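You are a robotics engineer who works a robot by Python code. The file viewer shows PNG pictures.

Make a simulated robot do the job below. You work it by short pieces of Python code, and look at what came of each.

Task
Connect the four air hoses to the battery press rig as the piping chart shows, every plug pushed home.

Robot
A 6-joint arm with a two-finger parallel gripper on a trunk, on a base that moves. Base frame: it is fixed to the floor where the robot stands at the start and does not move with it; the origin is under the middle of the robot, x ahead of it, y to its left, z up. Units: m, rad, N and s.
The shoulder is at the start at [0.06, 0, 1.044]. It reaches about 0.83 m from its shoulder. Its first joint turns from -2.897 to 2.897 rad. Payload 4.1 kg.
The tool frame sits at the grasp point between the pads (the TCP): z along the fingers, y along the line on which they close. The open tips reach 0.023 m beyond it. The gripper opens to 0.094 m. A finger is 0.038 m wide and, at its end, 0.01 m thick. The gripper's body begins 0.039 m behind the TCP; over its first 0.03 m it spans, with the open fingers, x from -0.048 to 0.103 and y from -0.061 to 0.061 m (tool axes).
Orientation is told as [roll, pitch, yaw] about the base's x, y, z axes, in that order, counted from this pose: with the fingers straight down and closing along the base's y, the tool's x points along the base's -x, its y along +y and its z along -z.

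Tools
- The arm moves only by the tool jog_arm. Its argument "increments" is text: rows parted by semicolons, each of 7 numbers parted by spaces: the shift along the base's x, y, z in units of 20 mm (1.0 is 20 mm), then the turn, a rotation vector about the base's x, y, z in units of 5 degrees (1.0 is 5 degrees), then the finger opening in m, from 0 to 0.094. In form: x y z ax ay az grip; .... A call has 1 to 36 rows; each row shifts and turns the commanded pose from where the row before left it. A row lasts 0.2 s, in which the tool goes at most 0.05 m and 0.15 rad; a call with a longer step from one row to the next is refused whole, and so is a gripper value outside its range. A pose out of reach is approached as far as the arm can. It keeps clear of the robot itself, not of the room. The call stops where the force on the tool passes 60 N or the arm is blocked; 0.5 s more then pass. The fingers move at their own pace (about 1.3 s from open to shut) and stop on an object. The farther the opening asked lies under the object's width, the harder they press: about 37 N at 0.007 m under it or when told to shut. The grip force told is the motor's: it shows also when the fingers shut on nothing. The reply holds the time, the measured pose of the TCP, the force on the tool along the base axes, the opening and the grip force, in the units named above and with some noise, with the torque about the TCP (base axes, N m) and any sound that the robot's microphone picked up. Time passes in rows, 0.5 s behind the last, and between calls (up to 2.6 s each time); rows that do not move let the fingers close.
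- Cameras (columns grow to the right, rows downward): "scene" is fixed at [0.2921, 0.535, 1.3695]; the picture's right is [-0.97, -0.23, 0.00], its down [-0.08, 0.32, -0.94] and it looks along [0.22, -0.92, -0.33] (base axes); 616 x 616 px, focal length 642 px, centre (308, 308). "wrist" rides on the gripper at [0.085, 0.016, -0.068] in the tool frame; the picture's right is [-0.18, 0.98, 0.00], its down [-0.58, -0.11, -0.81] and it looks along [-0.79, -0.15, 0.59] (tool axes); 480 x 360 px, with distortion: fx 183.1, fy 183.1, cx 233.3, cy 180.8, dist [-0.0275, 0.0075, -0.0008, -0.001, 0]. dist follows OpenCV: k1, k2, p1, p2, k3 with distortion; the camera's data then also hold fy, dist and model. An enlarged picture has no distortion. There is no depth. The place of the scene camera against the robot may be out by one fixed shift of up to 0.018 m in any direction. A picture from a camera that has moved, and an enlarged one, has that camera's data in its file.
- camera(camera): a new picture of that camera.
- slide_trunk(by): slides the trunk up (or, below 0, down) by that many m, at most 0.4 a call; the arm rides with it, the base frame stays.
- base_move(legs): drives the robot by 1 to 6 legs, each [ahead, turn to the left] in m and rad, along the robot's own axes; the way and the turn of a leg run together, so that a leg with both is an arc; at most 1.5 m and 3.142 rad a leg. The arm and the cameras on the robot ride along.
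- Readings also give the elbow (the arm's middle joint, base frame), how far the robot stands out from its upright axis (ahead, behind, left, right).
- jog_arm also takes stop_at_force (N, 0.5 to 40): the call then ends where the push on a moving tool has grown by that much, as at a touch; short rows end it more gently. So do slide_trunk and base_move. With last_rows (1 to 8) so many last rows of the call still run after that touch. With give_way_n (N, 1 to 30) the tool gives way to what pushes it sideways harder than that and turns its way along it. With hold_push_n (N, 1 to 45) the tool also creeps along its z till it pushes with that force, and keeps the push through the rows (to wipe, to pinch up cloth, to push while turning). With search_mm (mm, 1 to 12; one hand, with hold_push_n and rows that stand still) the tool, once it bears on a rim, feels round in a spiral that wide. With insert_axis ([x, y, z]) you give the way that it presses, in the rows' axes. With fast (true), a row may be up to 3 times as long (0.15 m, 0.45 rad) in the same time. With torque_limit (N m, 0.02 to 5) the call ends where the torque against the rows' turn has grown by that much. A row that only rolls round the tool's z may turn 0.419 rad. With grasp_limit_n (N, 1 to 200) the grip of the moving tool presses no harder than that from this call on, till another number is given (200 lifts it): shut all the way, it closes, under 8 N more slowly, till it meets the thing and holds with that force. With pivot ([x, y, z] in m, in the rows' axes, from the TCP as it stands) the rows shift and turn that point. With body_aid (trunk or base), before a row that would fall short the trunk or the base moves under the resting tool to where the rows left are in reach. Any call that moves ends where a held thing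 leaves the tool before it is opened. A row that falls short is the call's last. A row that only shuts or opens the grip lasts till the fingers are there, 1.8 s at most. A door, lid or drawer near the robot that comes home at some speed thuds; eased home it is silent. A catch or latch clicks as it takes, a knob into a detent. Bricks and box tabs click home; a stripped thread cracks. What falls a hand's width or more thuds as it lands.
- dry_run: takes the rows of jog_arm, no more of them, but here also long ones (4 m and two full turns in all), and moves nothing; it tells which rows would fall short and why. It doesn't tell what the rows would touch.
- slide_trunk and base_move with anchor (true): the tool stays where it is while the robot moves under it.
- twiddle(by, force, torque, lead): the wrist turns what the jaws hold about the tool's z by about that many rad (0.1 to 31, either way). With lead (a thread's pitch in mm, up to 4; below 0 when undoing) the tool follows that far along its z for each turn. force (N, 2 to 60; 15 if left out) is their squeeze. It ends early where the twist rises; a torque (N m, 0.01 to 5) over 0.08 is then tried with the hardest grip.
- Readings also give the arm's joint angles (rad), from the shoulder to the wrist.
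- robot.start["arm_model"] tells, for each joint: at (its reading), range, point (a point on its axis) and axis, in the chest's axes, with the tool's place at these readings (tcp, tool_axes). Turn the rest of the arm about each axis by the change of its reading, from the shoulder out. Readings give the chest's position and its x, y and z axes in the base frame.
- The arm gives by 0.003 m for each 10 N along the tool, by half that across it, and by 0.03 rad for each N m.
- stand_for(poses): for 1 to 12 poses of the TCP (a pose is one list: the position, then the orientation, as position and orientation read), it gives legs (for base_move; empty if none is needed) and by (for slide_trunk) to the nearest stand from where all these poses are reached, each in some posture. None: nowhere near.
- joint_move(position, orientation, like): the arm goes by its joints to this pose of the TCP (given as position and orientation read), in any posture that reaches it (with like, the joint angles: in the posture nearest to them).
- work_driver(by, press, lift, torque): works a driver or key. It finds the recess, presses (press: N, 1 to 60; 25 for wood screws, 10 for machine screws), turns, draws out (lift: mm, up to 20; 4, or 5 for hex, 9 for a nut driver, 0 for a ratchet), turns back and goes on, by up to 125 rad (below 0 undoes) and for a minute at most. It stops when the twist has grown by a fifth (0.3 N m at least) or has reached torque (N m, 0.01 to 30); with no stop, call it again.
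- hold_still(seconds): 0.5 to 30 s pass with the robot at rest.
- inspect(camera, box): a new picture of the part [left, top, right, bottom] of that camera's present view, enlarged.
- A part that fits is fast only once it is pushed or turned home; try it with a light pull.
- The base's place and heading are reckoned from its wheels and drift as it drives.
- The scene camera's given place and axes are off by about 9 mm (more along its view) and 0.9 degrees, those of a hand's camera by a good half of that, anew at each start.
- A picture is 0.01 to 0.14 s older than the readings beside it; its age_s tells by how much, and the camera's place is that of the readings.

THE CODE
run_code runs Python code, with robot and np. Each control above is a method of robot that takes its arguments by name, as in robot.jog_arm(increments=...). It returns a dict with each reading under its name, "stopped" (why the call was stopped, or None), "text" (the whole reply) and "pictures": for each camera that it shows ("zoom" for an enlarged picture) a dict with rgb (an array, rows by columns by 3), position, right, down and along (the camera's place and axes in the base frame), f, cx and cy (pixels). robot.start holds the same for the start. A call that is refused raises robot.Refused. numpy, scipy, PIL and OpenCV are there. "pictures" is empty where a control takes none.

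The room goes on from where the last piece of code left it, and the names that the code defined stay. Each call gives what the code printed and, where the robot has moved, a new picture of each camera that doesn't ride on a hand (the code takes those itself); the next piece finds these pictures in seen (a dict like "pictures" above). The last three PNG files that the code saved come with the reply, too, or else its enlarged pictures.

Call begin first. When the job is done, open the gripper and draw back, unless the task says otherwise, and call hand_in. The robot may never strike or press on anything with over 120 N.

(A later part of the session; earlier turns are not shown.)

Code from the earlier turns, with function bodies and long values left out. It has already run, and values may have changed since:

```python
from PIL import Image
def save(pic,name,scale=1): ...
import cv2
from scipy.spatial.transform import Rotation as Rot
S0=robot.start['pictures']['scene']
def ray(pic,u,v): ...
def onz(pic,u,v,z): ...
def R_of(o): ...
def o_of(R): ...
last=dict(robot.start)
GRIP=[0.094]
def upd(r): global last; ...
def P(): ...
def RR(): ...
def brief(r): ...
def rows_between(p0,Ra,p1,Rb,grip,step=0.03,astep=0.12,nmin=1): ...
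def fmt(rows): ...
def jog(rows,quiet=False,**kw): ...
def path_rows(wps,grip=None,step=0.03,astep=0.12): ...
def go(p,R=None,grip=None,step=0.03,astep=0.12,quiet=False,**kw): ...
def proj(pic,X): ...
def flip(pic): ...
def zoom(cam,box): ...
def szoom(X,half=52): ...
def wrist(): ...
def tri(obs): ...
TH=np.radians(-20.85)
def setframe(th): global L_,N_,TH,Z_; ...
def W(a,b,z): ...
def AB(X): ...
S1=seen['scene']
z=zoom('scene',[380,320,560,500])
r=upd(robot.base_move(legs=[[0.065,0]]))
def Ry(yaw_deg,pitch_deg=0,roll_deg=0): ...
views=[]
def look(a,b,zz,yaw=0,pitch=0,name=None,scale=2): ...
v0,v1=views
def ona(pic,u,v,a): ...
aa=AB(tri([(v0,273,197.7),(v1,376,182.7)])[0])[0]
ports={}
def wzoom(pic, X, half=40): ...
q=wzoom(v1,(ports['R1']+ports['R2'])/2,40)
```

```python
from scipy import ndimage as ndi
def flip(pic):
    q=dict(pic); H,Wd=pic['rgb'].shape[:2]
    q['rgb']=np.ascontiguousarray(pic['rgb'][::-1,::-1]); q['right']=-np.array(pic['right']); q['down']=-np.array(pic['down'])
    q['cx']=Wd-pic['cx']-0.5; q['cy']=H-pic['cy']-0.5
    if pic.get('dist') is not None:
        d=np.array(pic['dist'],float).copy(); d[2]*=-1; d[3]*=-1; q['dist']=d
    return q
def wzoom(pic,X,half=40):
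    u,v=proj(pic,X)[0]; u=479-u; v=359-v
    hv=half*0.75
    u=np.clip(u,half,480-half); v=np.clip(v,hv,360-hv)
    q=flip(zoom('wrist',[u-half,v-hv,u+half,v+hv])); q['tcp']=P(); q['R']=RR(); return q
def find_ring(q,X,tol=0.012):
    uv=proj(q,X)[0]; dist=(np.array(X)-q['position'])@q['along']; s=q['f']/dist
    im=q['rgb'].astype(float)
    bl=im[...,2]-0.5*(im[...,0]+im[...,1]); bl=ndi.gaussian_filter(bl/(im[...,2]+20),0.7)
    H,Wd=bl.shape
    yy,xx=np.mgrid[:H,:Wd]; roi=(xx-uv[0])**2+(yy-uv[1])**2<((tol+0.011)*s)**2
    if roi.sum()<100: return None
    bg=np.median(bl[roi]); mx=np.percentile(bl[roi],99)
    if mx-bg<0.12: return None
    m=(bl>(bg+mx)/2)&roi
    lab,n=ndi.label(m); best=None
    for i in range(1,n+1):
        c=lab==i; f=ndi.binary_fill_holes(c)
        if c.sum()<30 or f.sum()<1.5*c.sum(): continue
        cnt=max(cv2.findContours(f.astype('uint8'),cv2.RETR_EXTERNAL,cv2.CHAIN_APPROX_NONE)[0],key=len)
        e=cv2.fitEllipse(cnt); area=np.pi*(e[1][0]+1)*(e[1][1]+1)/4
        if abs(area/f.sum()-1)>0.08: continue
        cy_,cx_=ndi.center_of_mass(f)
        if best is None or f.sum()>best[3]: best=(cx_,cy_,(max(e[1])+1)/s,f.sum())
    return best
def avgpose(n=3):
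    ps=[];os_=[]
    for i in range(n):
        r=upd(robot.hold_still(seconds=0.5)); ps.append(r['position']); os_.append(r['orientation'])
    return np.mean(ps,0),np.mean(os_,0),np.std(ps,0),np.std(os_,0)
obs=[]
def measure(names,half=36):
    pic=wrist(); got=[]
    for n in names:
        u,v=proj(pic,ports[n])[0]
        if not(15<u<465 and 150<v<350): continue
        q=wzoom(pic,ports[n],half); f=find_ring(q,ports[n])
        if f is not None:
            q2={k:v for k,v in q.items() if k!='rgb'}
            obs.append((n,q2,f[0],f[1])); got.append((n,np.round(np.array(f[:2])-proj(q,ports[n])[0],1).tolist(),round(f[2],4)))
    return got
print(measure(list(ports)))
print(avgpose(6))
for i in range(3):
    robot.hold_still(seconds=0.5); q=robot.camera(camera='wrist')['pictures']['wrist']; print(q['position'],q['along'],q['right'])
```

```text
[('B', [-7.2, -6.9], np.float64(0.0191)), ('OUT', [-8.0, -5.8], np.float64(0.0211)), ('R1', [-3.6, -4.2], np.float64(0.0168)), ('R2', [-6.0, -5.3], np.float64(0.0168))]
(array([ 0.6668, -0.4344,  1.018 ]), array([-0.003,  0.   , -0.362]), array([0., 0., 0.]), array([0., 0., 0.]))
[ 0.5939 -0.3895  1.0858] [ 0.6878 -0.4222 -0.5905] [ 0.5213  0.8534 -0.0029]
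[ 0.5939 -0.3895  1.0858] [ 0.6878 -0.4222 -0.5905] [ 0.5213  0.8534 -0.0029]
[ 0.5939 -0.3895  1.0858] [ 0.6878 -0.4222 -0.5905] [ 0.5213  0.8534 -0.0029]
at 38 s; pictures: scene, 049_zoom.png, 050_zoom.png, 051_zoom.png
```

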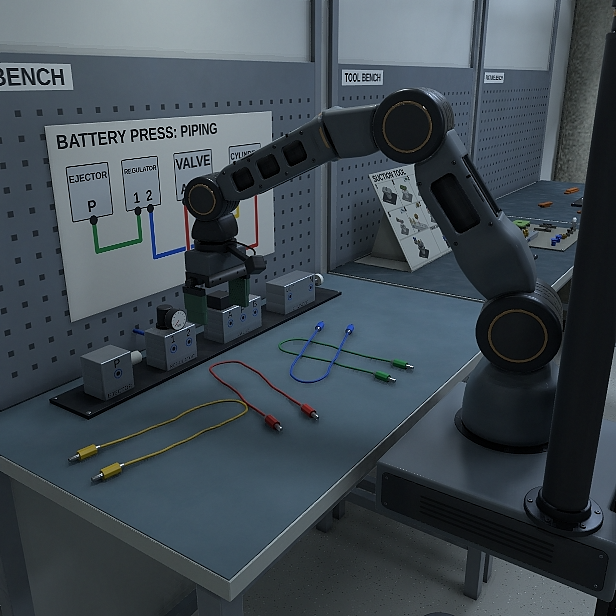

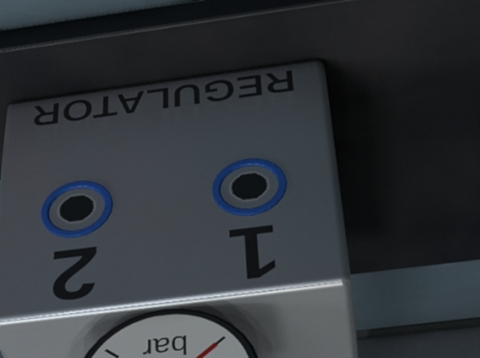

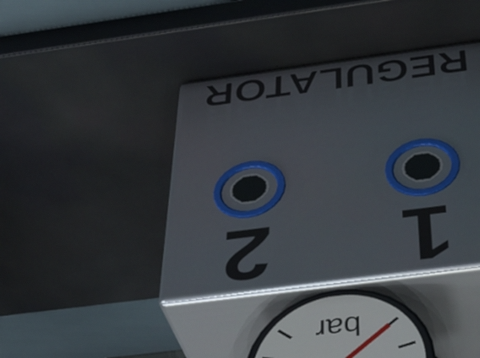

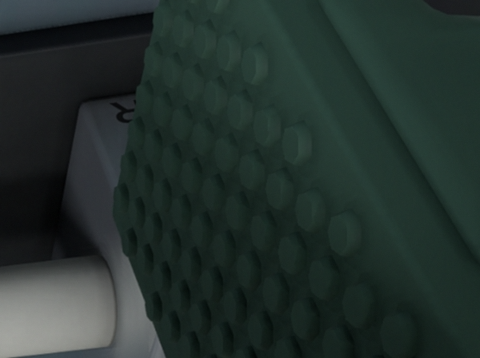

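```python
def calview(bc,d,h,yaw,pitch=0,roll=0,names=None):
    ps=np.radians(yaw)
    a=0.891-d*np.cos(ps); b=bc-d*np.sin(ps)
    go(W(a,b,0.901+h),Ry(yaw,pitch,roll),quiet=True)
    got=measure(names or list(ports))
    print(np.round(AB(P()),3),yaw,pitch,roll,[(g[0],g[1]) for g in got])
import time; t0=time.time()
calview(-0.373,0.10,0.09,0)
calview(-0.373,0.12,0.09,40)
calview(-0.373,0.12,0.09,-40)
calview(-0.373,0.10,0.05,0,-25)
calview(-0.373,0.10,0.06,0,-15,20)
calview(-0.373,0.10,0.06,0,-15,-20)
calview(-0.373,0.07,0.04,0,0,0)
calview(-0.373,0.20,0.20,0,0,0)
print(time.time()-t0)
save(wrist(),'a.png',2)
```

```text
[ 0.793 -0.374  0.993] 0 0 0 [('A', [-6.2, -3.5]), ('P', [-9.3, -4.0]), ('B', [-10.2, -2.7]), ('IN', [-17.1, -4.9]), ('R1', [19.0, 0.9])]
[ 0.798 -0.451  0.99 ] 40 0 0 [('A', [32.1, 6.2]), ('P', [32.6, 5.1]), ('B', [34.8, 6.4]), ('OUT', [33.7, 4.5])]
[ 0.799 -0.294  0.991] -40 0 0 [('A', [-50.9, -4.1]), ('P', [-46.2, -3.3]), ('B', [-41.3, -1.6]), ('R1', [-63.8, -17.9]), ('R2', [-62.2, -9.9])]
[ 0.789 -0.373  0.951] 0 -25 0 [('A', [-0.3, 16.0]), ('P', [-4.2, 15.1]), ('B', [-4.8, 16.5]), ('IN', [-8.2, 12.1]), ('R1', [31.3, 21.4]), ('R2', [20.3, 19.9])]
[ 0.794 -0.373  0.962] 0 -15 20 [('A', [2.2, -2.6]), ('P', [-1.9, -2.5]), ('B', [-2.8, -1.4]), ('R1', [22.5, -1.8]), ('E', [-8.8, -2.4])]
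[ 0.792 -0.373  0.961] 0 -15 -20 [('A', [-6.7, 17.1]), ('P', [-13.4, 14.0]), ('B', [-16.1, 14.3]), ('IN', [-22.0, 6.8]), ('R2', [35.5, 34.1])]
[ 0.819 -0.373  0.942] 0 0 0 [('A', [-4.0, -3.0]), ('P', [-8.5, -3.8]), ('B', [-9.6, -2.3]), ('IN', [-14.4, -4.5])]
[ 0.691 -0.373  1.098] 0 0 0 [('A', [4.1, -4.0]), ('P', [3.1, -4.0]), ('B', [3.2, -3.0]), ('E', [-15.6, -6.7])]
48.35688638687134
at 53 s; pictures: scene, a.png
```

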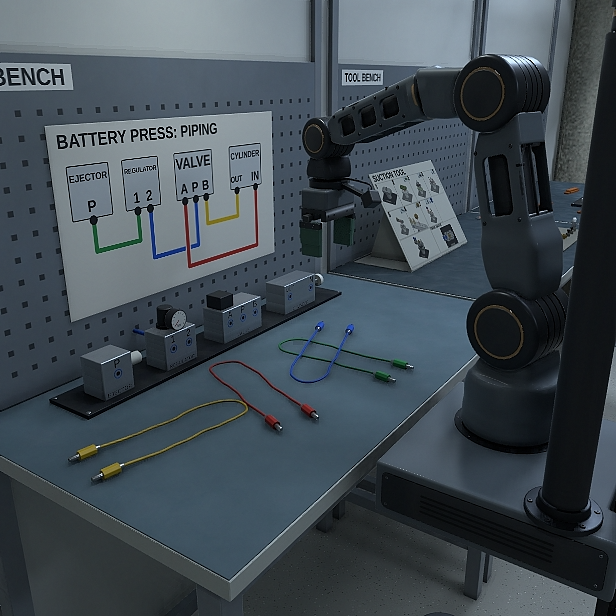

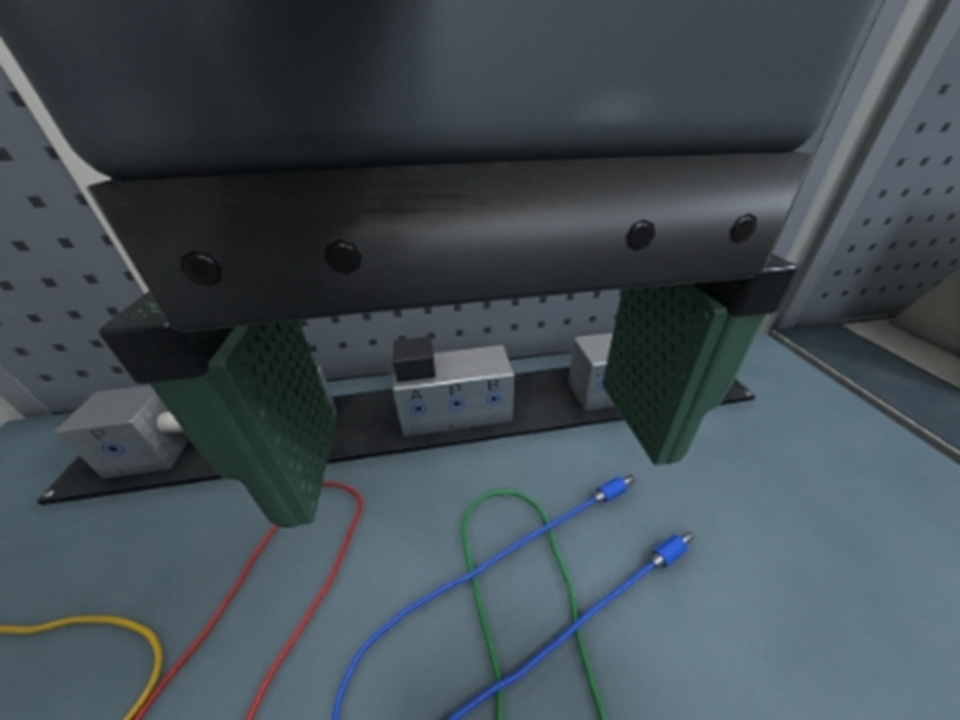

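```python
calview(-0.58,0.08,0.05,0,0,0,['OUT','IN','A','P','B'])
calview(-0.58,0.12,0.08,-30,0,0,['OUT','IN','A','P','B'])
calview(-0.19,0.08,0.05,0,0,0,['R1','R2','E','A','P'])
calview(-0.06,0.08,0.05,0,0,0,['R1','R2','E'])
calview(-0.10,0.12,0.08,30,0,0,['R1','R2','E'])
from scipy.optimize import least_squares
names=list(ports)
# nominal mount
ms=[]
for n,q,u,v in obs:
    C=np.stack([q['right'],q['down'],q['along']],1)
    ms.append(np.r_[q['R'].T@(q['position']-q['tcp']),(q['R'].T@C).ravel()])
ms=np.array(ms); print(ms.mean(0),ms.std(0)[:3])
def corr(q,x):
    q2=dict(q); R=q['R']; D=R@Rot.from_rotvec(x[3:6]).as_matrix()@R.T
    q2['position']=np.array(q['position'])+R@x[:3]
    for k in('right','down','along'): q2[k]=D@np.array(q[k])
    s=1+(x[6] if len(x)>6 else 0)
    return q2
def resid(x):
    r=[]
    for n,q,u,v in obs:
        X=x[6+3*names.index(n):][:3]; q2=corr(q,x[:6])
        dist=np.linalg.norm(X-q2['position'])
        r+=list((proj(q2,X)[0]-[u,v])/q['f']*((X-q2['position'])@q2['along'])*1000)
    return np.r_[r,x[:3]/0.01*0.5,x[3:6]/0.015*0.5]
x0=np.r_[np.zeros(6),np.concatenate([ports[n] for n in names])]
sol=least_squares(resid,x0,x_scale=0.01,loss='soft_l1',f_scale=1.0)
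print('rms mm',np.sqrt(np.mean(sol.fun[:-6]**2)),'max',abs(sol.fun[:-6]).max(),'cam',sol.x[:3]*1000,np.degrees(sol.x[3:6]))
cov=np.linalg.inv(sol.jac.T@sol.jac)*np.mean(sol.fun[:-6]**2); print('sd',np.sqrt(np.diag(cov))[:12]*1000)
for i,n in enumerate(names): print(n,AB(sol.x[6+3*i:][:3]))
```

```text
[ 0.81  -0.58   0.953] 0 0 0 [('OUT', [-19.7, -4.8]), ('IN', [-26.6, -8.4]), ('P', [18.4, -9.3])]
[ 0.788 -0.521  0.981] -30 0 0 [('OUT', [-41.1, 3.6]), ('IN', [-36.2, 1.7]), ('P', [-35.3, -12.6]), ('B', [-34.3, -6.6])]
[ 0.811 -0.189  0.951] 0 0 0 [('R1', [-8.5, -9.6]), ('R2', [-12.2, -11.1])]
[ 0.811 -0.06   0.95 ] 0 0 0 [('E', [-56.7, -12.3])]
[ 0.788 -0.16   0.982] 30 0 0 [('R1', [22.2, 5.4]), ('E', [-10.5, -11.7])]
[ 0.085   0.0158 -0.068   0.1841  0.581  -0.7928 -0.9829  0.1086 -0.1487 -0.0003  0.8066  0.5911] [0.0007 0.0006 0.0008]
rms mm 0.49424615571394964 max 1.8126937776925693 cam [-8.4105 -7.3384  1.5184] [-0.4495 -0.1454 -0.252 ]
sd [0.348  0.4089 0.5436 0.9873 1.4237 1.0647 0.5509 0.3684 0.5796 0.3927 0.3407 0.4916]
A [ 0.9029 -0.3374  0.8983]
P [ 0.9021 -0.3772  0.8989]
B [ 0.9025 -0.4172  0.8985]
IN [ 0.9011 -0.6279  0.8994]
OUT [ 0.9023 -0.5446  0.899 ]
R1 [ 0.9027 -0.1771  0.8986]
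R2 [ 0.9037 -0.2172  0.8982]
E [ 0.9028 -0.0478  0.8981]
at 62 s; pictures: scene, 160_zoom.png, 161_zoom.png, 162_zoom.png
```

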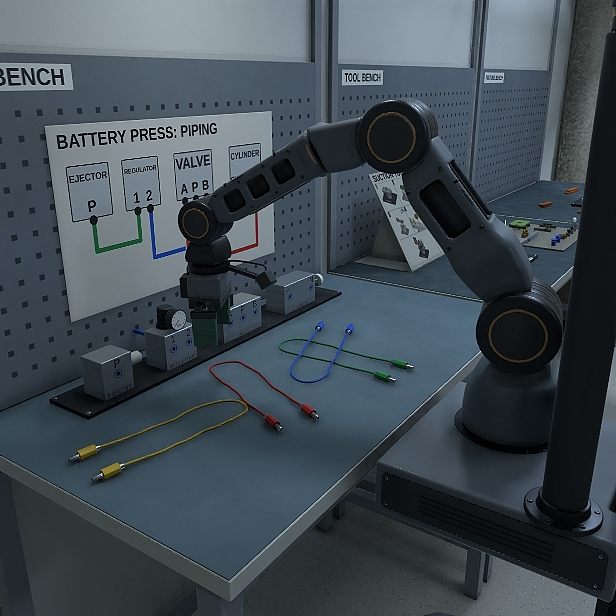

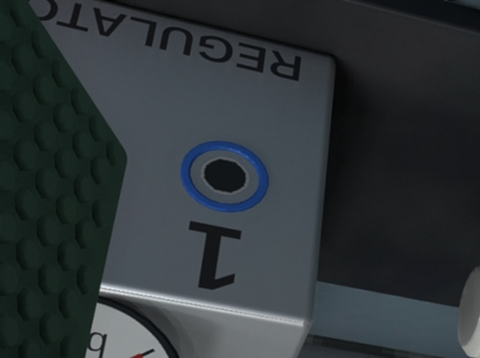

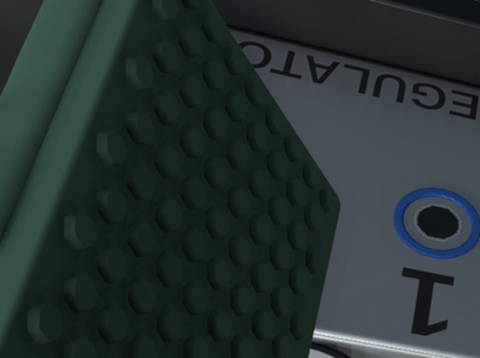

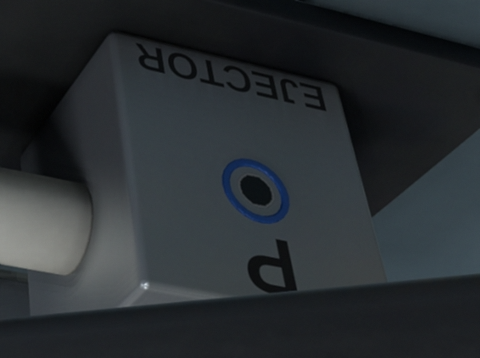

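```python
CAL=sol.x[:6].copy()
for i,n in enumerate(names):
    X=AB(sol.x[6+3*i:][:3]); ports[n]=W(0.5*X[0]+0.5*0.9025,X[1],0.5*X[2]+0.5*0.8986)
def wrist():
    q=flip(robot.camera(camera='wrist')['pictures']['wrist']); q['tcp']=P(); q['R']=RR()
    return corr(q,CAL)
def wzoom(pic,X,half=40):
    u,v=proj(pic,X)[0]; u=479-u; v=359-v
    hv=half*0.75
    u=np.clip(u,half,480-half); v=np.clip(v,hv,360-hv)
    q=flip(zoom('wrist',[u-half,v-hv,u+half,v+hv])); q['tcp']=P(); q['R']=RR(); return corr(q,CAL)
vv=corr(views[0],CAL)
print(AB(onz(vv,357.5,271,0.858)),AB(onz(vv,377,256.5,0.858)),AB(onz(vv,418,330,0.858)),AB(onz(vv,437,304,0.858)))
b1=onz(vv,367,264,0.858); b2=onz(vv,427,319,0.858)
go(W(0.76,-0.40,1.0),Ry(0),quiet=True)
go(W(0.78,-0.52,0.93),Ry(-60),quiet=True)
pa=wrist(); save(pa,'a.png',2)
qa1=wzoom(pa,b1,45); save(qa1,'b.png',2)
qa2=wzoom(pa,b2,45); save(qa2,'c.png',2)
```

```text
[ 0.7914 -0.4979  0.858 ] [ 0.8038 -0.5364  0.858 ] [ 0.7272 -0.5184  0.858 ] [ 0.7424 -0.5596  0.858 ]
at 67 s; pictures: scene, a.png, b.png, c.png
```

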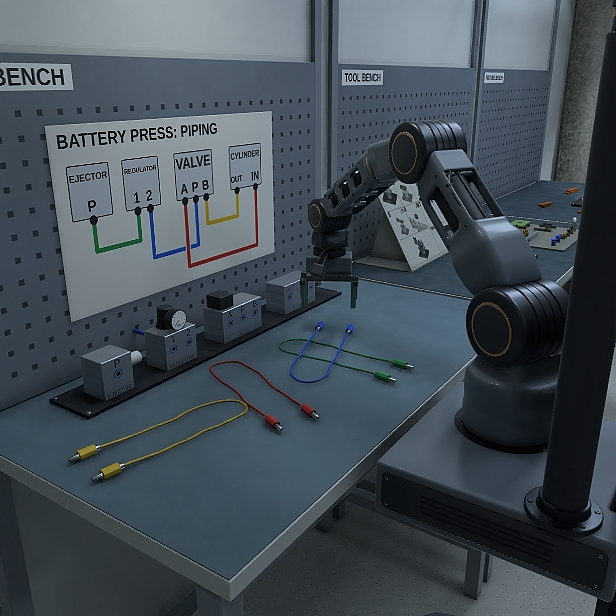

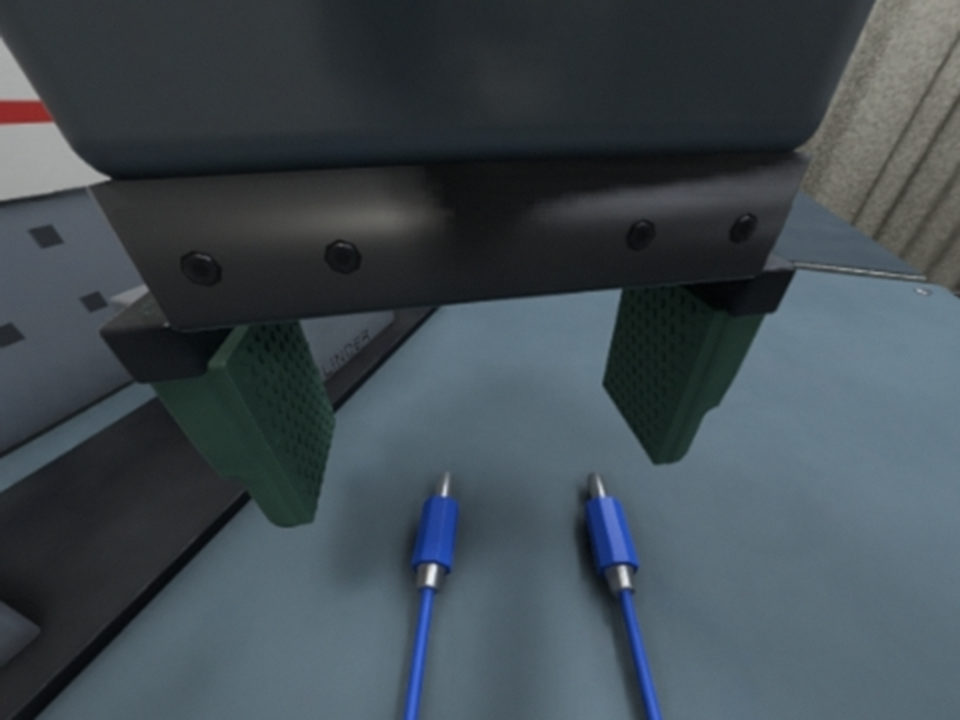

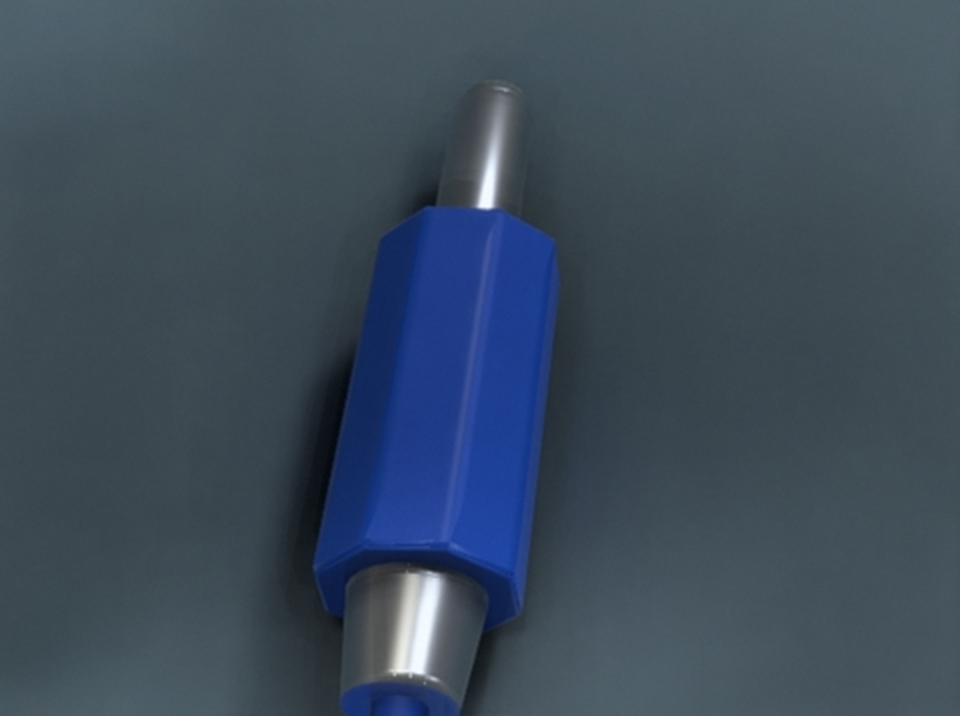

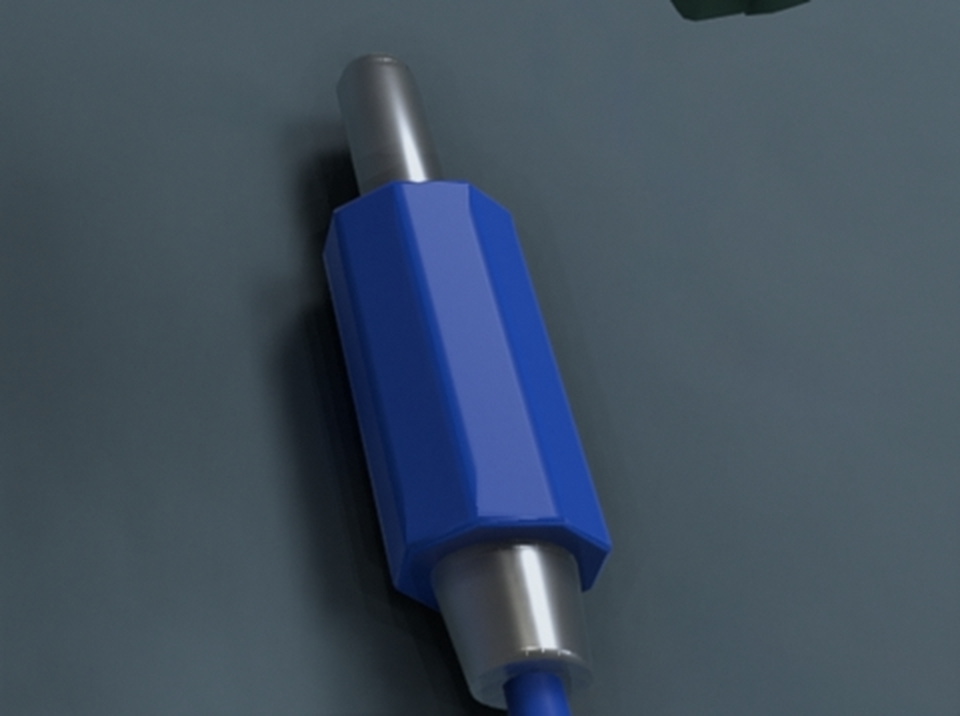

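```python
go(W(0.76,-0.545,0.94),Ry(15),quiet=True)
pb=wrist()
qb1=wzoom(pb,b1,45); save(qb1,'b.png',2)
qb2=wzoom(pb,b2,55); save(qb2,'c.png',2)
```

```text
at 69 s; pictures: scene, b.png, c.png
```

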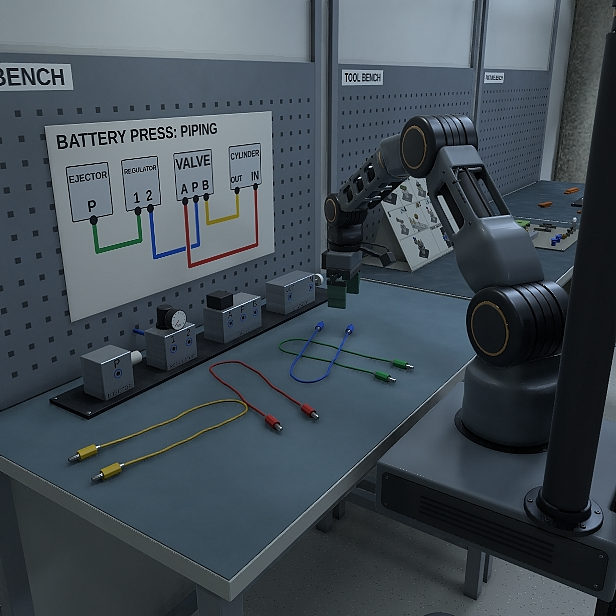

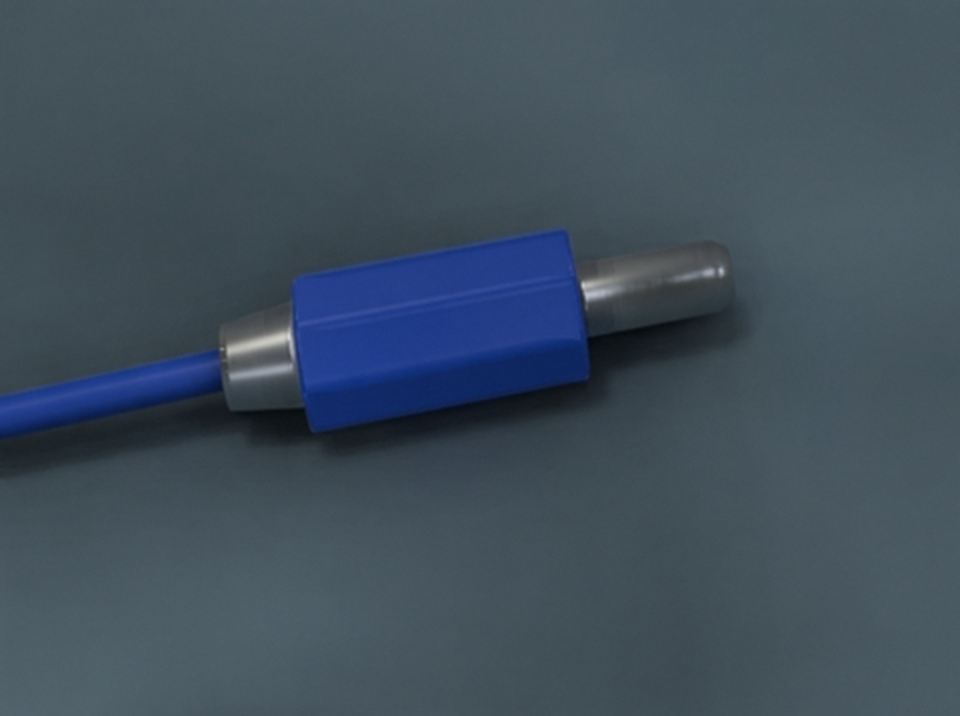

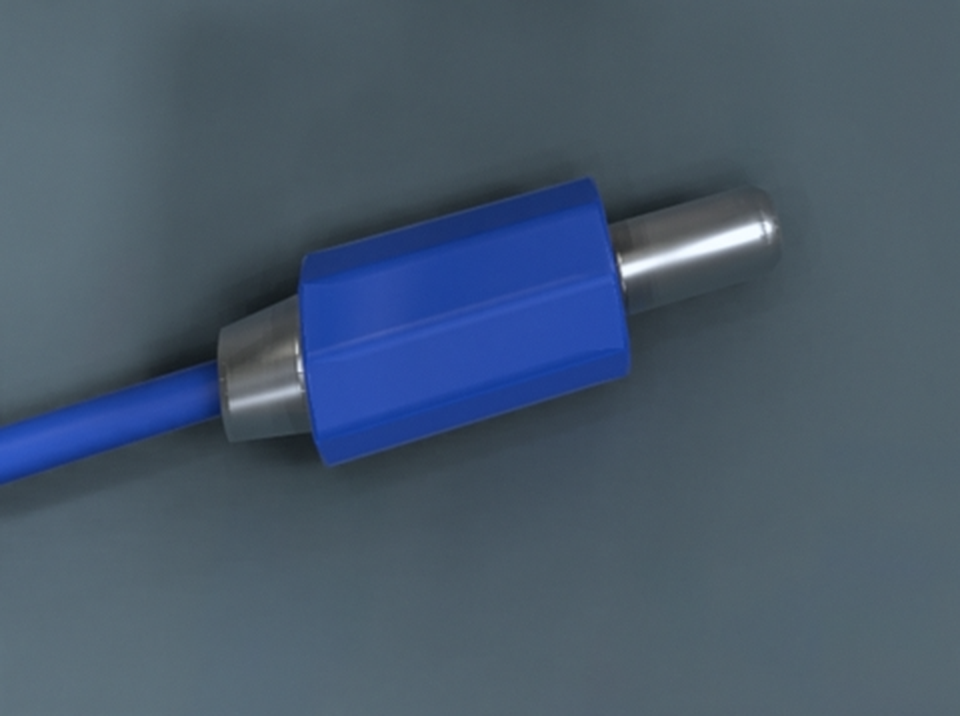

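```python
from scipy.spatial import ConvexHull
def cmask(rgb,col):
    hsv=cv2.cvtColor(np.ascontiguousarray(rgb).astype('uint8'),cv2.COLOR_RGB2HSV).astype(float)
    h,s,v=hsv[...,0]*2,hsv[...,1]/255,hsv[...,2]
    if col=='blue': m=(h>212)&(h<250)&(s>0.42)&(v>30)
    if col=='red': m=((h>335)|(h<20))&(s>0.35)&(v>25)
    if col=='yellow': m=(h>35)&(h<75)&(s>0.35)&(v>30)
    if col=='green': m=(h>105)&(h<160)&(s>0.42)&(v>20)
    return m
def body_contour(q,X,col):
    s=q['f']/((np.array(X)-q['position'])@q['along'])
    m=ndi.binary_closing(cmask(q['rgb'],col),iterations=2)
    k=int(0.0075*s)|1
    ker=cv2.getStructuringElement(cv2.MORPH_ELLIPSE,(k,k))
    core=cv2.morphologyEx(m.astype('uint8'),cv2.MORPH_OPEN,ker)
    lab,n=ndi.label(core)
    if n==0: return None
    uv=proj(q,X)[0]
    cs=ndi.center_of_mass(core,lab,range(1,n+1)); i=int(np.argmin([np.hypot(c[1]-uv[0],c[0]-uv[1]) for c in cs]))+1
    reg=ndi.binary_dilation(lab==i,iterations=max(2,k//4))&m
    cnt=max(cv2.findContours(reg.astype('uint8'),cv2.RETR_EXTERNAL,cv2.CHAIN_APPROX_NONE)[0],key=len)[:,0,:].astype(float)
    return cnt,(cs[i-1][1],cs[i-1][0]),s
def plug_pts(c,head,D,Lb,pitch=0,roll=0):
    ax=np.array([np.cos(head)*np.cos(pitch),np.sin(head)*np.cos(pitch),np.sin(pitch)]); lt=np.array([-np.sin(head),np.cos(head),0]); up=np.cross(ax,lt)
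    an=np.radians(22.5+45*np.arange(8))+roll; Rr=D/2/np.cos(np.pi/8)
    ring=Rr*(np.outer(np.cos(an),lt)+np.outer(np.sin(an),up))
    return np.vstack([c+ax*Lb/2+ring,c-ax*Lb/2+ring]),ax
def sil_res(q,cnt,s,pts):
    uv=proj(q,pts); eq=ConvexHull(uv).equations
    return ((cnt@eq[:,:2].T+eq[:,2]).max(1)+0.5)/s*1000
def draw_plug(q,c,head,D,Lb,pitch=0,roll=0,scale=2,pin=0.016):
    im=cv2.resize(q['rgb'].astype('uint8'),None,fx=scale,fy=scale,interpolation=cv2.INTER_CUBIC)
    pts,ax=plug_pts(c,head,D,Lb,pitch,roll); uv=((proj(q,pts)+0.5)*scale-0.5).round().astype(int)
    for i in range(8):
        for a_,b_ in((i,(i+1)%8),(8+i,8+(i+1)%8),(i,i+8)): cv2.line(im,tuple(map(int,uv[a_])),tuple(map(int,uv[b_])),(255,255,255),1)
    t=((proj(q,[c+ax*Lb/2,c+ax*(Lb/2+pin)])+0.5)*scale-0.5).round().astype(int)
    cv2.line(im,tuple(map(int,t[0])),tuple(map(int,t[1])),(255,0,255),1); cv2.circle(im,tuple(map(int,t[1])),3,(255,0,255),1)
    return im
res={}
for nm,X,qs in(('b1',b1,(qa1,qb1)),('b2',b2,(qa2,qb2))):
    cs=[body_contour(q,X,'blue') for q in qs]
    X0=tri([(q,*c[1]) for q,c in zip(qs,cs)])[0]
    def f(x): return np.concatenate([sil_res(q,c[0],c[2],plug_pts(x[:3],x[3],x[4],x[5])[0]) for q,c in zip(qs,cs)])
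    s_=least_squares(f,np.r_[X0,TH-np.radians(70),0.016,0.03],x_scale=[.001]*3+[.02,.001,.001],loss='cauchy',f_scale=0.3)
    x=s_.x; res[nm]=x; print(nm,AB(x[:3]),np.degrees(x[3]-TH),x[4:],np.median(abs(s_.fun)))
    Image.fromarray(np.hstack([draw_plug(q,x[:3],x[3],x[4],x[5]) for q in qs])).save(nm+'.png')
```

```text
b1 [ 0.7977 -0.5127  0.8601] -71.81002947306494 [0.0142 0.0258] 0.10781058536540783
b2 [ 0.7351 -0.5341  0.8597] -70.43082088733043 [0.0141 0.0259] 0.06780807411807394
at 69 s; pictures: b1.png, b2.png
```

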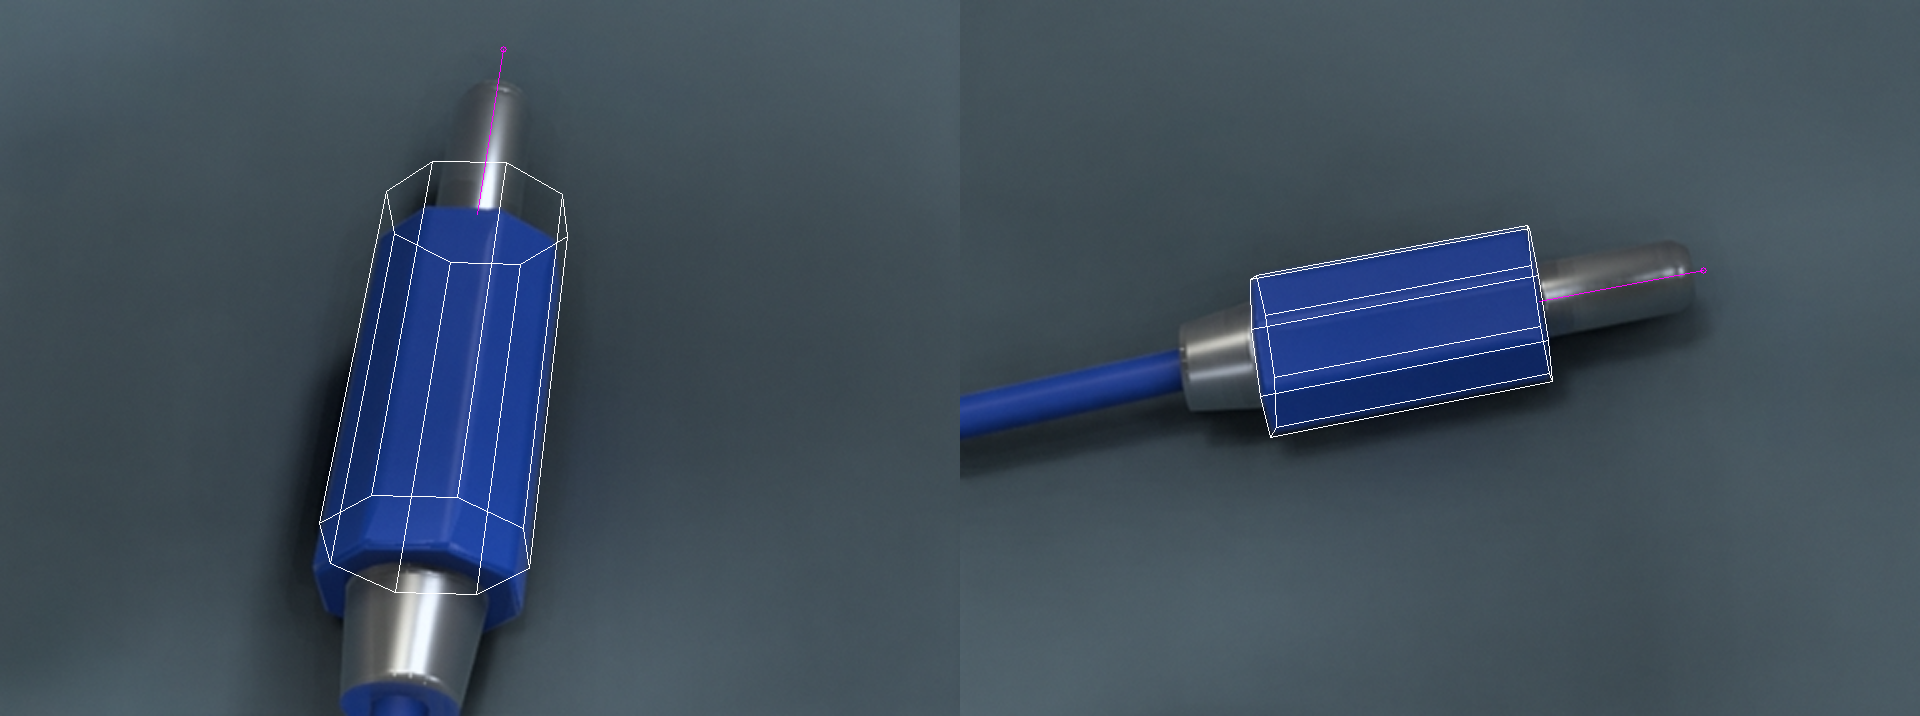

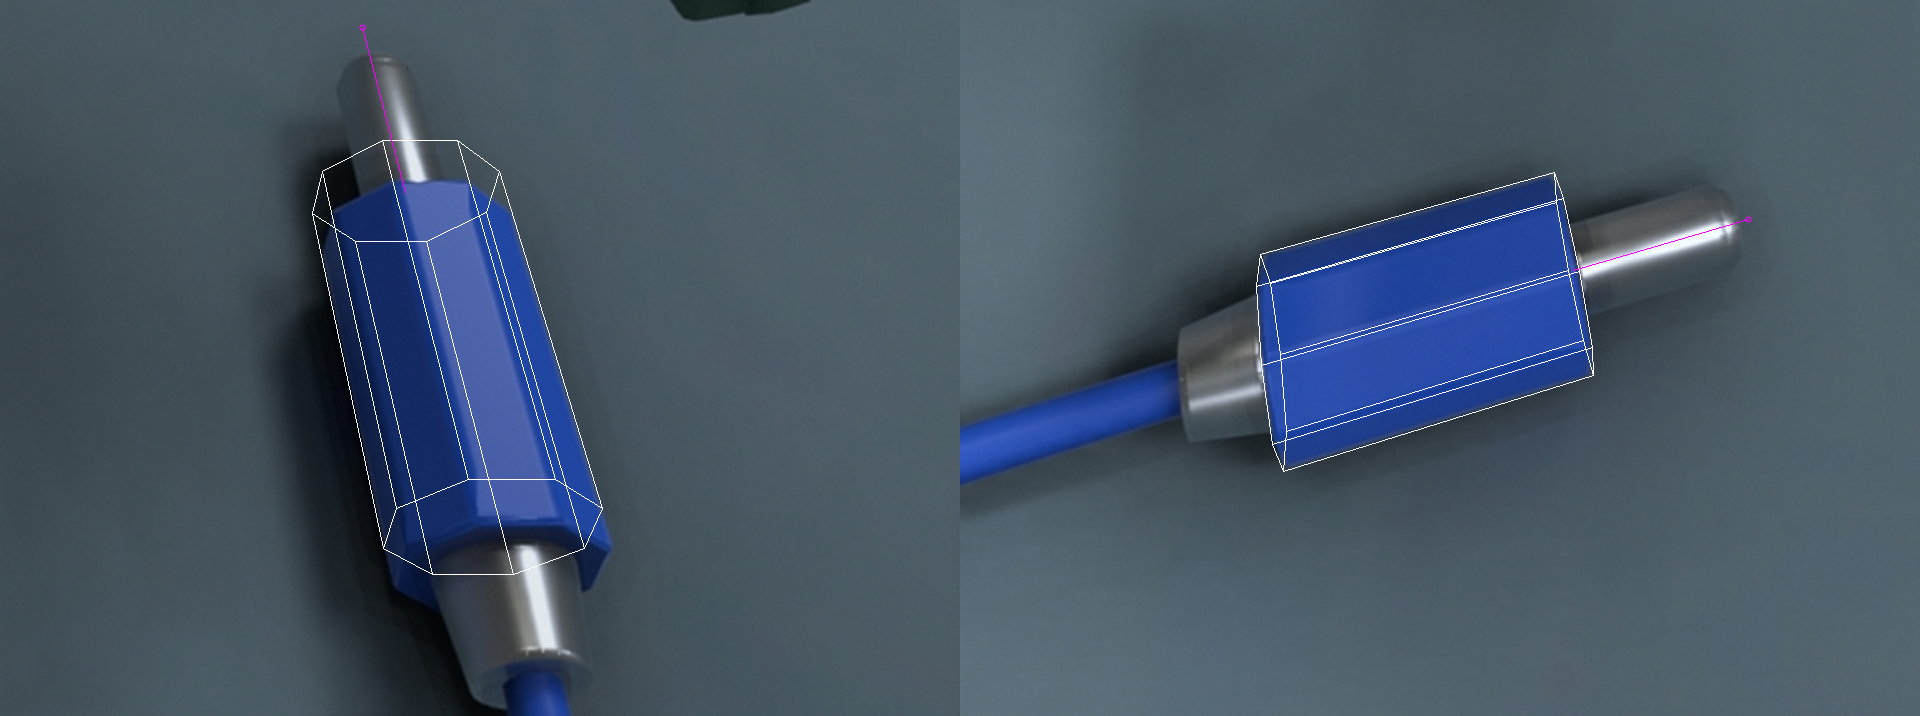

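```python
pobs=[('b1',qa1),('b1',qb1),('b2',qa2),('b2',qb2)]
c2=res['b2'][:3]
def plugview(X,yaw,d,zz,pitch=0):
    ps=np.radians(yaw); x=AB(X)
    go(W(x[0]-d*np.cos(ps),x[1]-d*np.sin(ps),zz),Ry(yaw,pitch),quiet=True,astep=0.1)
    jog([[0,0,0,0,0,0,GRIP[0]]],quiet=True)
    pic=wrist(); dist=(X-pic['position'])@pic['along']
    return wzoom(pic,X,np.clip(0.036*183/dist,34,60))
for yaw,d,zz in [(15,0.04,0.92),(70,0.03,0.93),(70,0.0,0.99),(-20,0.03,0.93),(-70,0.04,0.92),(-70,0.0,0.99),(-120,0.03,0.93),(-165,0.03,0.93),(-165,0.0,0.98)]:
    q=plugview(c2,yaw,d,zz); pobs.append(('b2',q))
    c=body_contour(q,c2,'blue')
    def f(x): return sil_res(q,c[0],c[2],plug_pts(np.r_[x[:2],0.86],x[2],0.0141,0.026)[0])
    X0=onz(q,*c[1],0.86)
    s_=least_squares(f,np.r_[X0[:2],res['b2'][3]],x_scale=[.001,.001,.02],loss='cauchy',f_scale=0.3)
    print(yaw,d,zz,AB(np.r_[s_.x[:2],0.86]),np.degrees(s_.x[2]-TH),np.median(abs(s_.fun)), np.round(AB(P()),4), last['orientation'])
```

```text
15 0.04 0.92 [ 0.7334 -0.5338  0.86  ] -71.4587260231785 0.11818197228383315 [ 0.6967 -0.5458  0.9211] [-0.005, 0.003, -0.103]
70 0.03 0.93 [ 0.7359 -0.5351  0.86  ] -70.2687234640848 0.10215073757763835 [ 0.7242 -0.5626  0.9297] [0.005, 0.0, 0.854]
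70 0.0 0.99 [ 0.7356 -0.5345  0.86  ] -70.30672019163251 0.12420323815261748 [ 0.7348 -0.5331  0.9899] [-0.002, 0.005, 0.861]
-20 0.03 0.93 [ 0.7332 -0.5344  0.86  ] -70.39465201005088 0.09125013284007635 [ 0.7071 -0.5245  0.9312] [-0.001, -0.005, -0.718]
-70 0.04 0.92 [ 0.7352 -0.537   0.86  ] -70.20763446861609 0.12113389450425996 [ 0.7217 -0.4961  0.9203] [-0.003, 0.0, -1.578]
-70 0.0 0.99 [ 0.7319 -0.5314  0.86  ] -70.1819245844671 0.1044249278296833 [ 0.7358 -0.5329  0.9903] [0.005, -0.003, -1.586]
-120 0.03 0.93 [ 0.7349 -0.5317  0.86  ] -70.14310175455351 0.06534557358309213 [ 0.75   -0.5076  0.9293] [-0.002, 0.002, -2.46]
-165 0.03 0.93 [ 0.7365 -0.5299  0.86  ] -70.71862698210639 0.07372142829469383 [ 0.764  -0.5272  0.9295] [-0.003, 0.002, 3.038]
-165 0.0 0.98 [ 0.7357 -0.5312  0.86  ] -70.45313259405927 0.05349357518110234 [ 0.7346 -0.5334  0.9818] [0.005, -0.002, 3.037]
at 88 s; pictures: scene, 202_zoom.png, 206_zoom.png, 210_zoom.png
```

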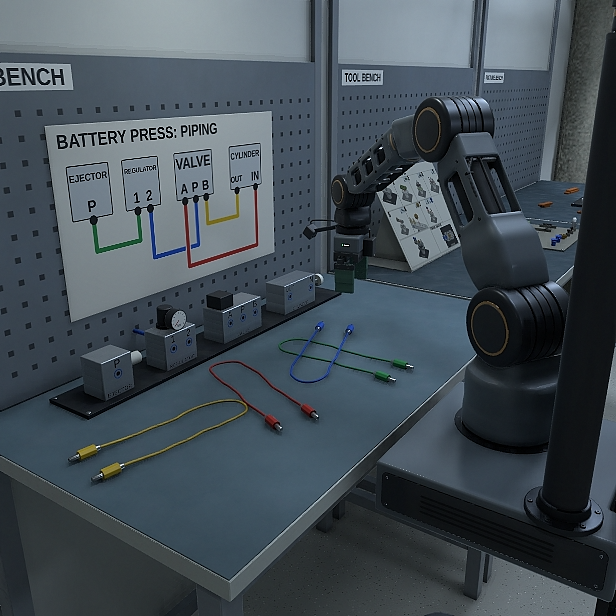

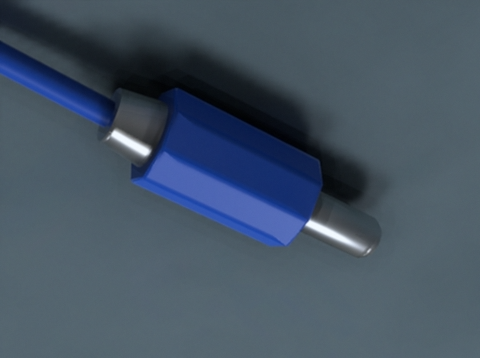

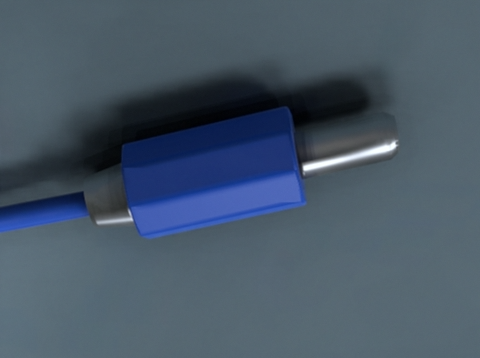

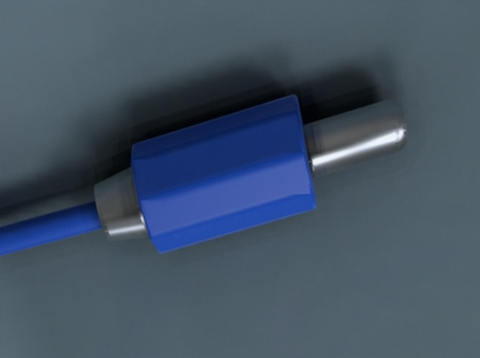

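```python
PD,PL=0.0141,0.026
def fit_single(q,X,col,head0,zc=0.86,heads=None):
    c=body_contour(q,X,col); X0=onz(q,*c[1],zc)
    def f(x): return sil_res(q,c[0],c[2],plug_pts(np.r_[x[:2],zc],x[2],PD,PL)[0])
    best=None
    for h in (heads or [0]):
        s1=least_squares(f,np.r_[X0[:2],head0+h],x_scale=[.001,.001,.02],loss='soft_l1',f_scale=0.5)
        s2=least_squares(f,s1.x,x_scale=[.001,.001,.02],loss='cauchy',f_scale=0.3)
        if best is None or s2.cost<best.cost: best=s2
    return np.r_[best.x[:2],zc],best.x[2],float(np.mean(np.minimum(abs(best.fun),1)))
def uncorr(q):
    q2=dict(q); R=q['R']; D=R@Rot.from_rotvec(CAL[3:6]).as_matrix()@R.T
    q2['position']=np.array(q['position'])-R@CAL[:3]
    for k in('right','down','along'): q2[k]=D.T@np.array(q[k])
    return q2
obs2=list(obs)
for nm,q in pobs:
    X,h,e=fit_single(q,res[nm][:3],'blue',res[nm][3]); u,v=proj(q,X)[0]
    print(nm,AB(X),np.degrees(h-TH).round(1),round(e,2))
    obs2.append((nm,{k:v for k,v in uncorr(q).items() if k!='rgb'},u,v))
names2=names+['b1','b2']
def corr(q,x):
    q2=dict(q); R=q['R']; D=R@Rot.from_rotvec(x[3:6]).as_matrix()@R.T
    q2['position']=np.array(q['position'])+R@x[:3]
    for k in('right','down','along'): q2[k]=D@np.array(q[k])
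    if len(x)>6:
        q2['f']=q['f']*(1+x[6])
        if 'fy' in q: q2['fy']=q['fy']*(1+x[6])
        q2['cx']=q['cx']+x[7]*q['f']; q2['cy']=q['cy']+x[8]*q['f']
    return q2
def BA(nc):
    def resid(x):
        r=[]
        for n,q,u,v in obs2:
            X=x[nc+3*names2.index(n):][:3]; q2=corr(q,x[:nc])
            r+=list((proj(q2,X)[0]-[u,v])/q['f']*((X-q2['position'])@q2['along'])*1000)
        return np.r_[r,x[:nc]/0.015*0.5]
    x0=np.r_[CAL[:6],np.zeros(nc-6),np.concatenate([ports[n] for n in names]),res['b1'][:3],res['b2'][:3]]
    s=least_squares(resid,x0,x_scale=0.01,loss='soft_l1',f_scale=1.0)
    print('rms',np.sqrt(np.mean(s.fun[:-nc]**2)),'cam',s.x[:3]*1000,np.degrees(s.x[3:6]),s.x[6:nc])
    for i,n in enumerate(names2): print(' ',n,AB(s.x[nc+3*i:][:3]))
    print(s.fun[-nc-26:-nc].reshape(-1,2).T.round(1))
    return s
sA=BA(6); sB=BA(9)
```

```text
b1 [ 0.7975 -0.512   0.86  ] -72.0 0.35
b1 [ 0.7979 -0.5127  0.86  ] -71.8 0.21
b2 [ 0.735  -0.5335  0.86  ] -70.3 0.38
b2 [ 0.735  -0.5342  0.86  ] -70.6 0.08
b2 [ 0.7334 -0.5338  0.86  ] -71.5 0.27
b2 [ 0.7359 -0.5351  0.86  ] -70.3 0.29
b2 [ 0.7356 -0.5345  0.86  ] -70.3 0.24
b2 [ 0.7332 -0.5344  0.86  ] -70.4 0.42
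b2 [ 0.7352 -0.537   0.86  ] -70.2 0.39
b2 [ 0.7327 -0.5336  0.86  ] -70.2 0.34
b2 [ 0.7349 -0.5317  0.86  ] -70.1 0.36
b2 [ 0.7365 -0.5299  0.86  ] -70.7 0.13
b2 [ 0.7357 -0.5312  0.86  ] -70.5 0.07
rms 0.6405131438696557 cam [-8.2972 -6.3031  1.6434] [-0.4195 -0.1718 -0.2284] []
  A [ 0.903  -0.3365  0.8982]
  P [ 0.9023 -0.3764  0.8987]
  B [ 0.9027 -0.4164  0.8984]
  IN [ 0.901  -0.627   0.8994]
  OUT [ 0.9021 -0.5438  0.8991]
  R1 [ 0.9027 -0.1764  0.8986]
  R2 [ 0.904  -0.2164  0.898 ]
  E [ 0.9028 -0.0469  0.898 ]
  b1 [ 0.7983 -0.5117  0.8593]
  b2 [ 0.7352 -0.5333  0.8583]
[[ 0.1  0.1  0.4  0.2  0.8 -0.6 -0.1 -0.9  0.2 -1.6 -0.3 -2.3 -1.2]
 [ 0.2 -0.2  0.6  0.1 -0.4 -0.1 -0.4 -0.1  3.6  0.3 -0.1 -0.5 -0.3]]
rms 0.6371226931707266 cam [-9.1599 -6.5457  2.457 ] [-0.4271 -0.0172 -0.1891] [-0.0061  0.0011  0.0034]
  A [ 0.903  -0.3364  0.8982]
  P [ 0.9025 -0.3764  0.8986]
  B [ 0.9025 -0.4165  0.8985]
  IN [ 0.9007 -0.627   0.8996]
  OUT [ 0.9015 -0.5438  0.8997]
  R1 [ 0.9025 -0.1765  0.8987]
  R2 [ 0.9041 -0.2165  0.8979]
  E [ 0.9024 -0.0469  0.8983]
  b1 [ 0.7982 -0.5117  0.8594]
  b2 [ 0.7352 -0.5334  0.8583]
[[ 0.1  0.1  0.3  0.2  0.7 -0.6 -0.1 -0.9  0.1 -1.6 -0.3 -2.4 -1.2]
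 [ 0.2 -0.2  0.7  0.2 -0.4 -0.1 -0.5 -0.1  3.6  0.1 -0.1 -0.4 -0.4]]
at 88 s; pictures: none, as the robot has not moved
```

```python
ANG=np.radians(np.arange(0,360,10)); DIRS=np.stack([np.cos(ANG),np.sin(ANG)],1)
def sup_res(q,cnt,s,pts):
    return ((cnt@DIRS.T).max(0)+0.5-(proj(q,pts)@DIRS.T).max(0))/s*1000
def fit_single(q,X,col,head0,zc=0.859,heads=None,free=False):
    c=body_contour(q,X,col); X0=onz(q,*c[1],zc)
    def f(x):
        D,Lb=(x[3],x[4]) if free else (PD,PL)
        return sup_res(q,c[0],c[2],plug_pts(np.r_[x[:2],zc],x[2],D,Lb)[0])
    best=None
    for h in (heads or [0]):
        x0=np.r_[X0[:2],head0+h]; xs=[.001,.001,.02]
        if free: x0=np.r_[x0,PD,PL]; xs=xs+[.001,.001]
        s2=least_squares(f,x0,x_scale=xs,loss='soft_l1',f_scale=0.3)
        if best is None or s2.cost<best.cost: best=s2
    if free: print('   D,L',best.x[3:])
    return np.r_[best.x[:2],zc],best.x[2],float(np.mean(abs(best.fun)))
ims=[]
for nm,q in pobs:
    X,h,e=fit_single(q,res[nm][:3],'blue',res[nm][3],free=True)
    print(nm,AB(X),np.degrees(h-TH).round(1),round(e,2))
    im=draw_plug(q,X,h,PD,PL,scale=1); c=body_contour(q,X,'blue')[0].astype(int); im[c[:,1],c[:,0]]=(255,255,0); ims.append(im[:358])
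Image.fromarray(np.vstack([np.hstack(ims[1+4*i:5+4*i]) for i in range(3)])).save('a.png')
```

```text
D,L [0.0144 0.0228]
b1 [ 0.7974 -0.511   0.859 ] -72.7 0.18
   D,L [0.0141 0.0259]
b1 [ 0.7986 -0.5123  0.859 ] -71.9 0.13
   D,L [0.0144 0.0231]
b2 [ 0.7344 -0.5326  0.859 ] -70.3 0.21
   D,L [0.0138 0.0259]
b2 [ 0.7353 -0.534   0.859 ] -71.0 0.11
   D,L [0.0142 0.0257]
b2 [ 0.7341 -0.5337  0.859 ] -71.1 0.21
   D,L [0.0141 0.0246]
b2 [ 0.736  -0.5337  0.859 ] -70.5 0.14
   D,L [0.0138 0.0256]
b2 [ 0.7358 -0.5341  0.859 ] -70.3 0.11
   D,L [0.0144 0.0235]
b2 [ 0.7336 -0.5339  0.859 ] -70.5 0.18
   D,L [0.0145 0.0191]
b2 [ 0.7342 -0.535   0.859 ] -69.5 0.18
   D,L [0.0141 0.0238]
b2 [ 0.7322 -0.533   0.859 ] -69.5 0.14
   D,L [0.0141 0.0246]
b2 [ 0.7343 -0.5319  0.859 ] -70.3 0.09
   D,L [0.0139 0.0258]
b2 [ 0.7357 -0.53    0.859 ] -70.2 0.11
   D,L [0.0139 0.0259]
b2 [ 0.7353 -0.5312  0.859 ] -70.5 0.09
at 88 s; pictures: a.png
```

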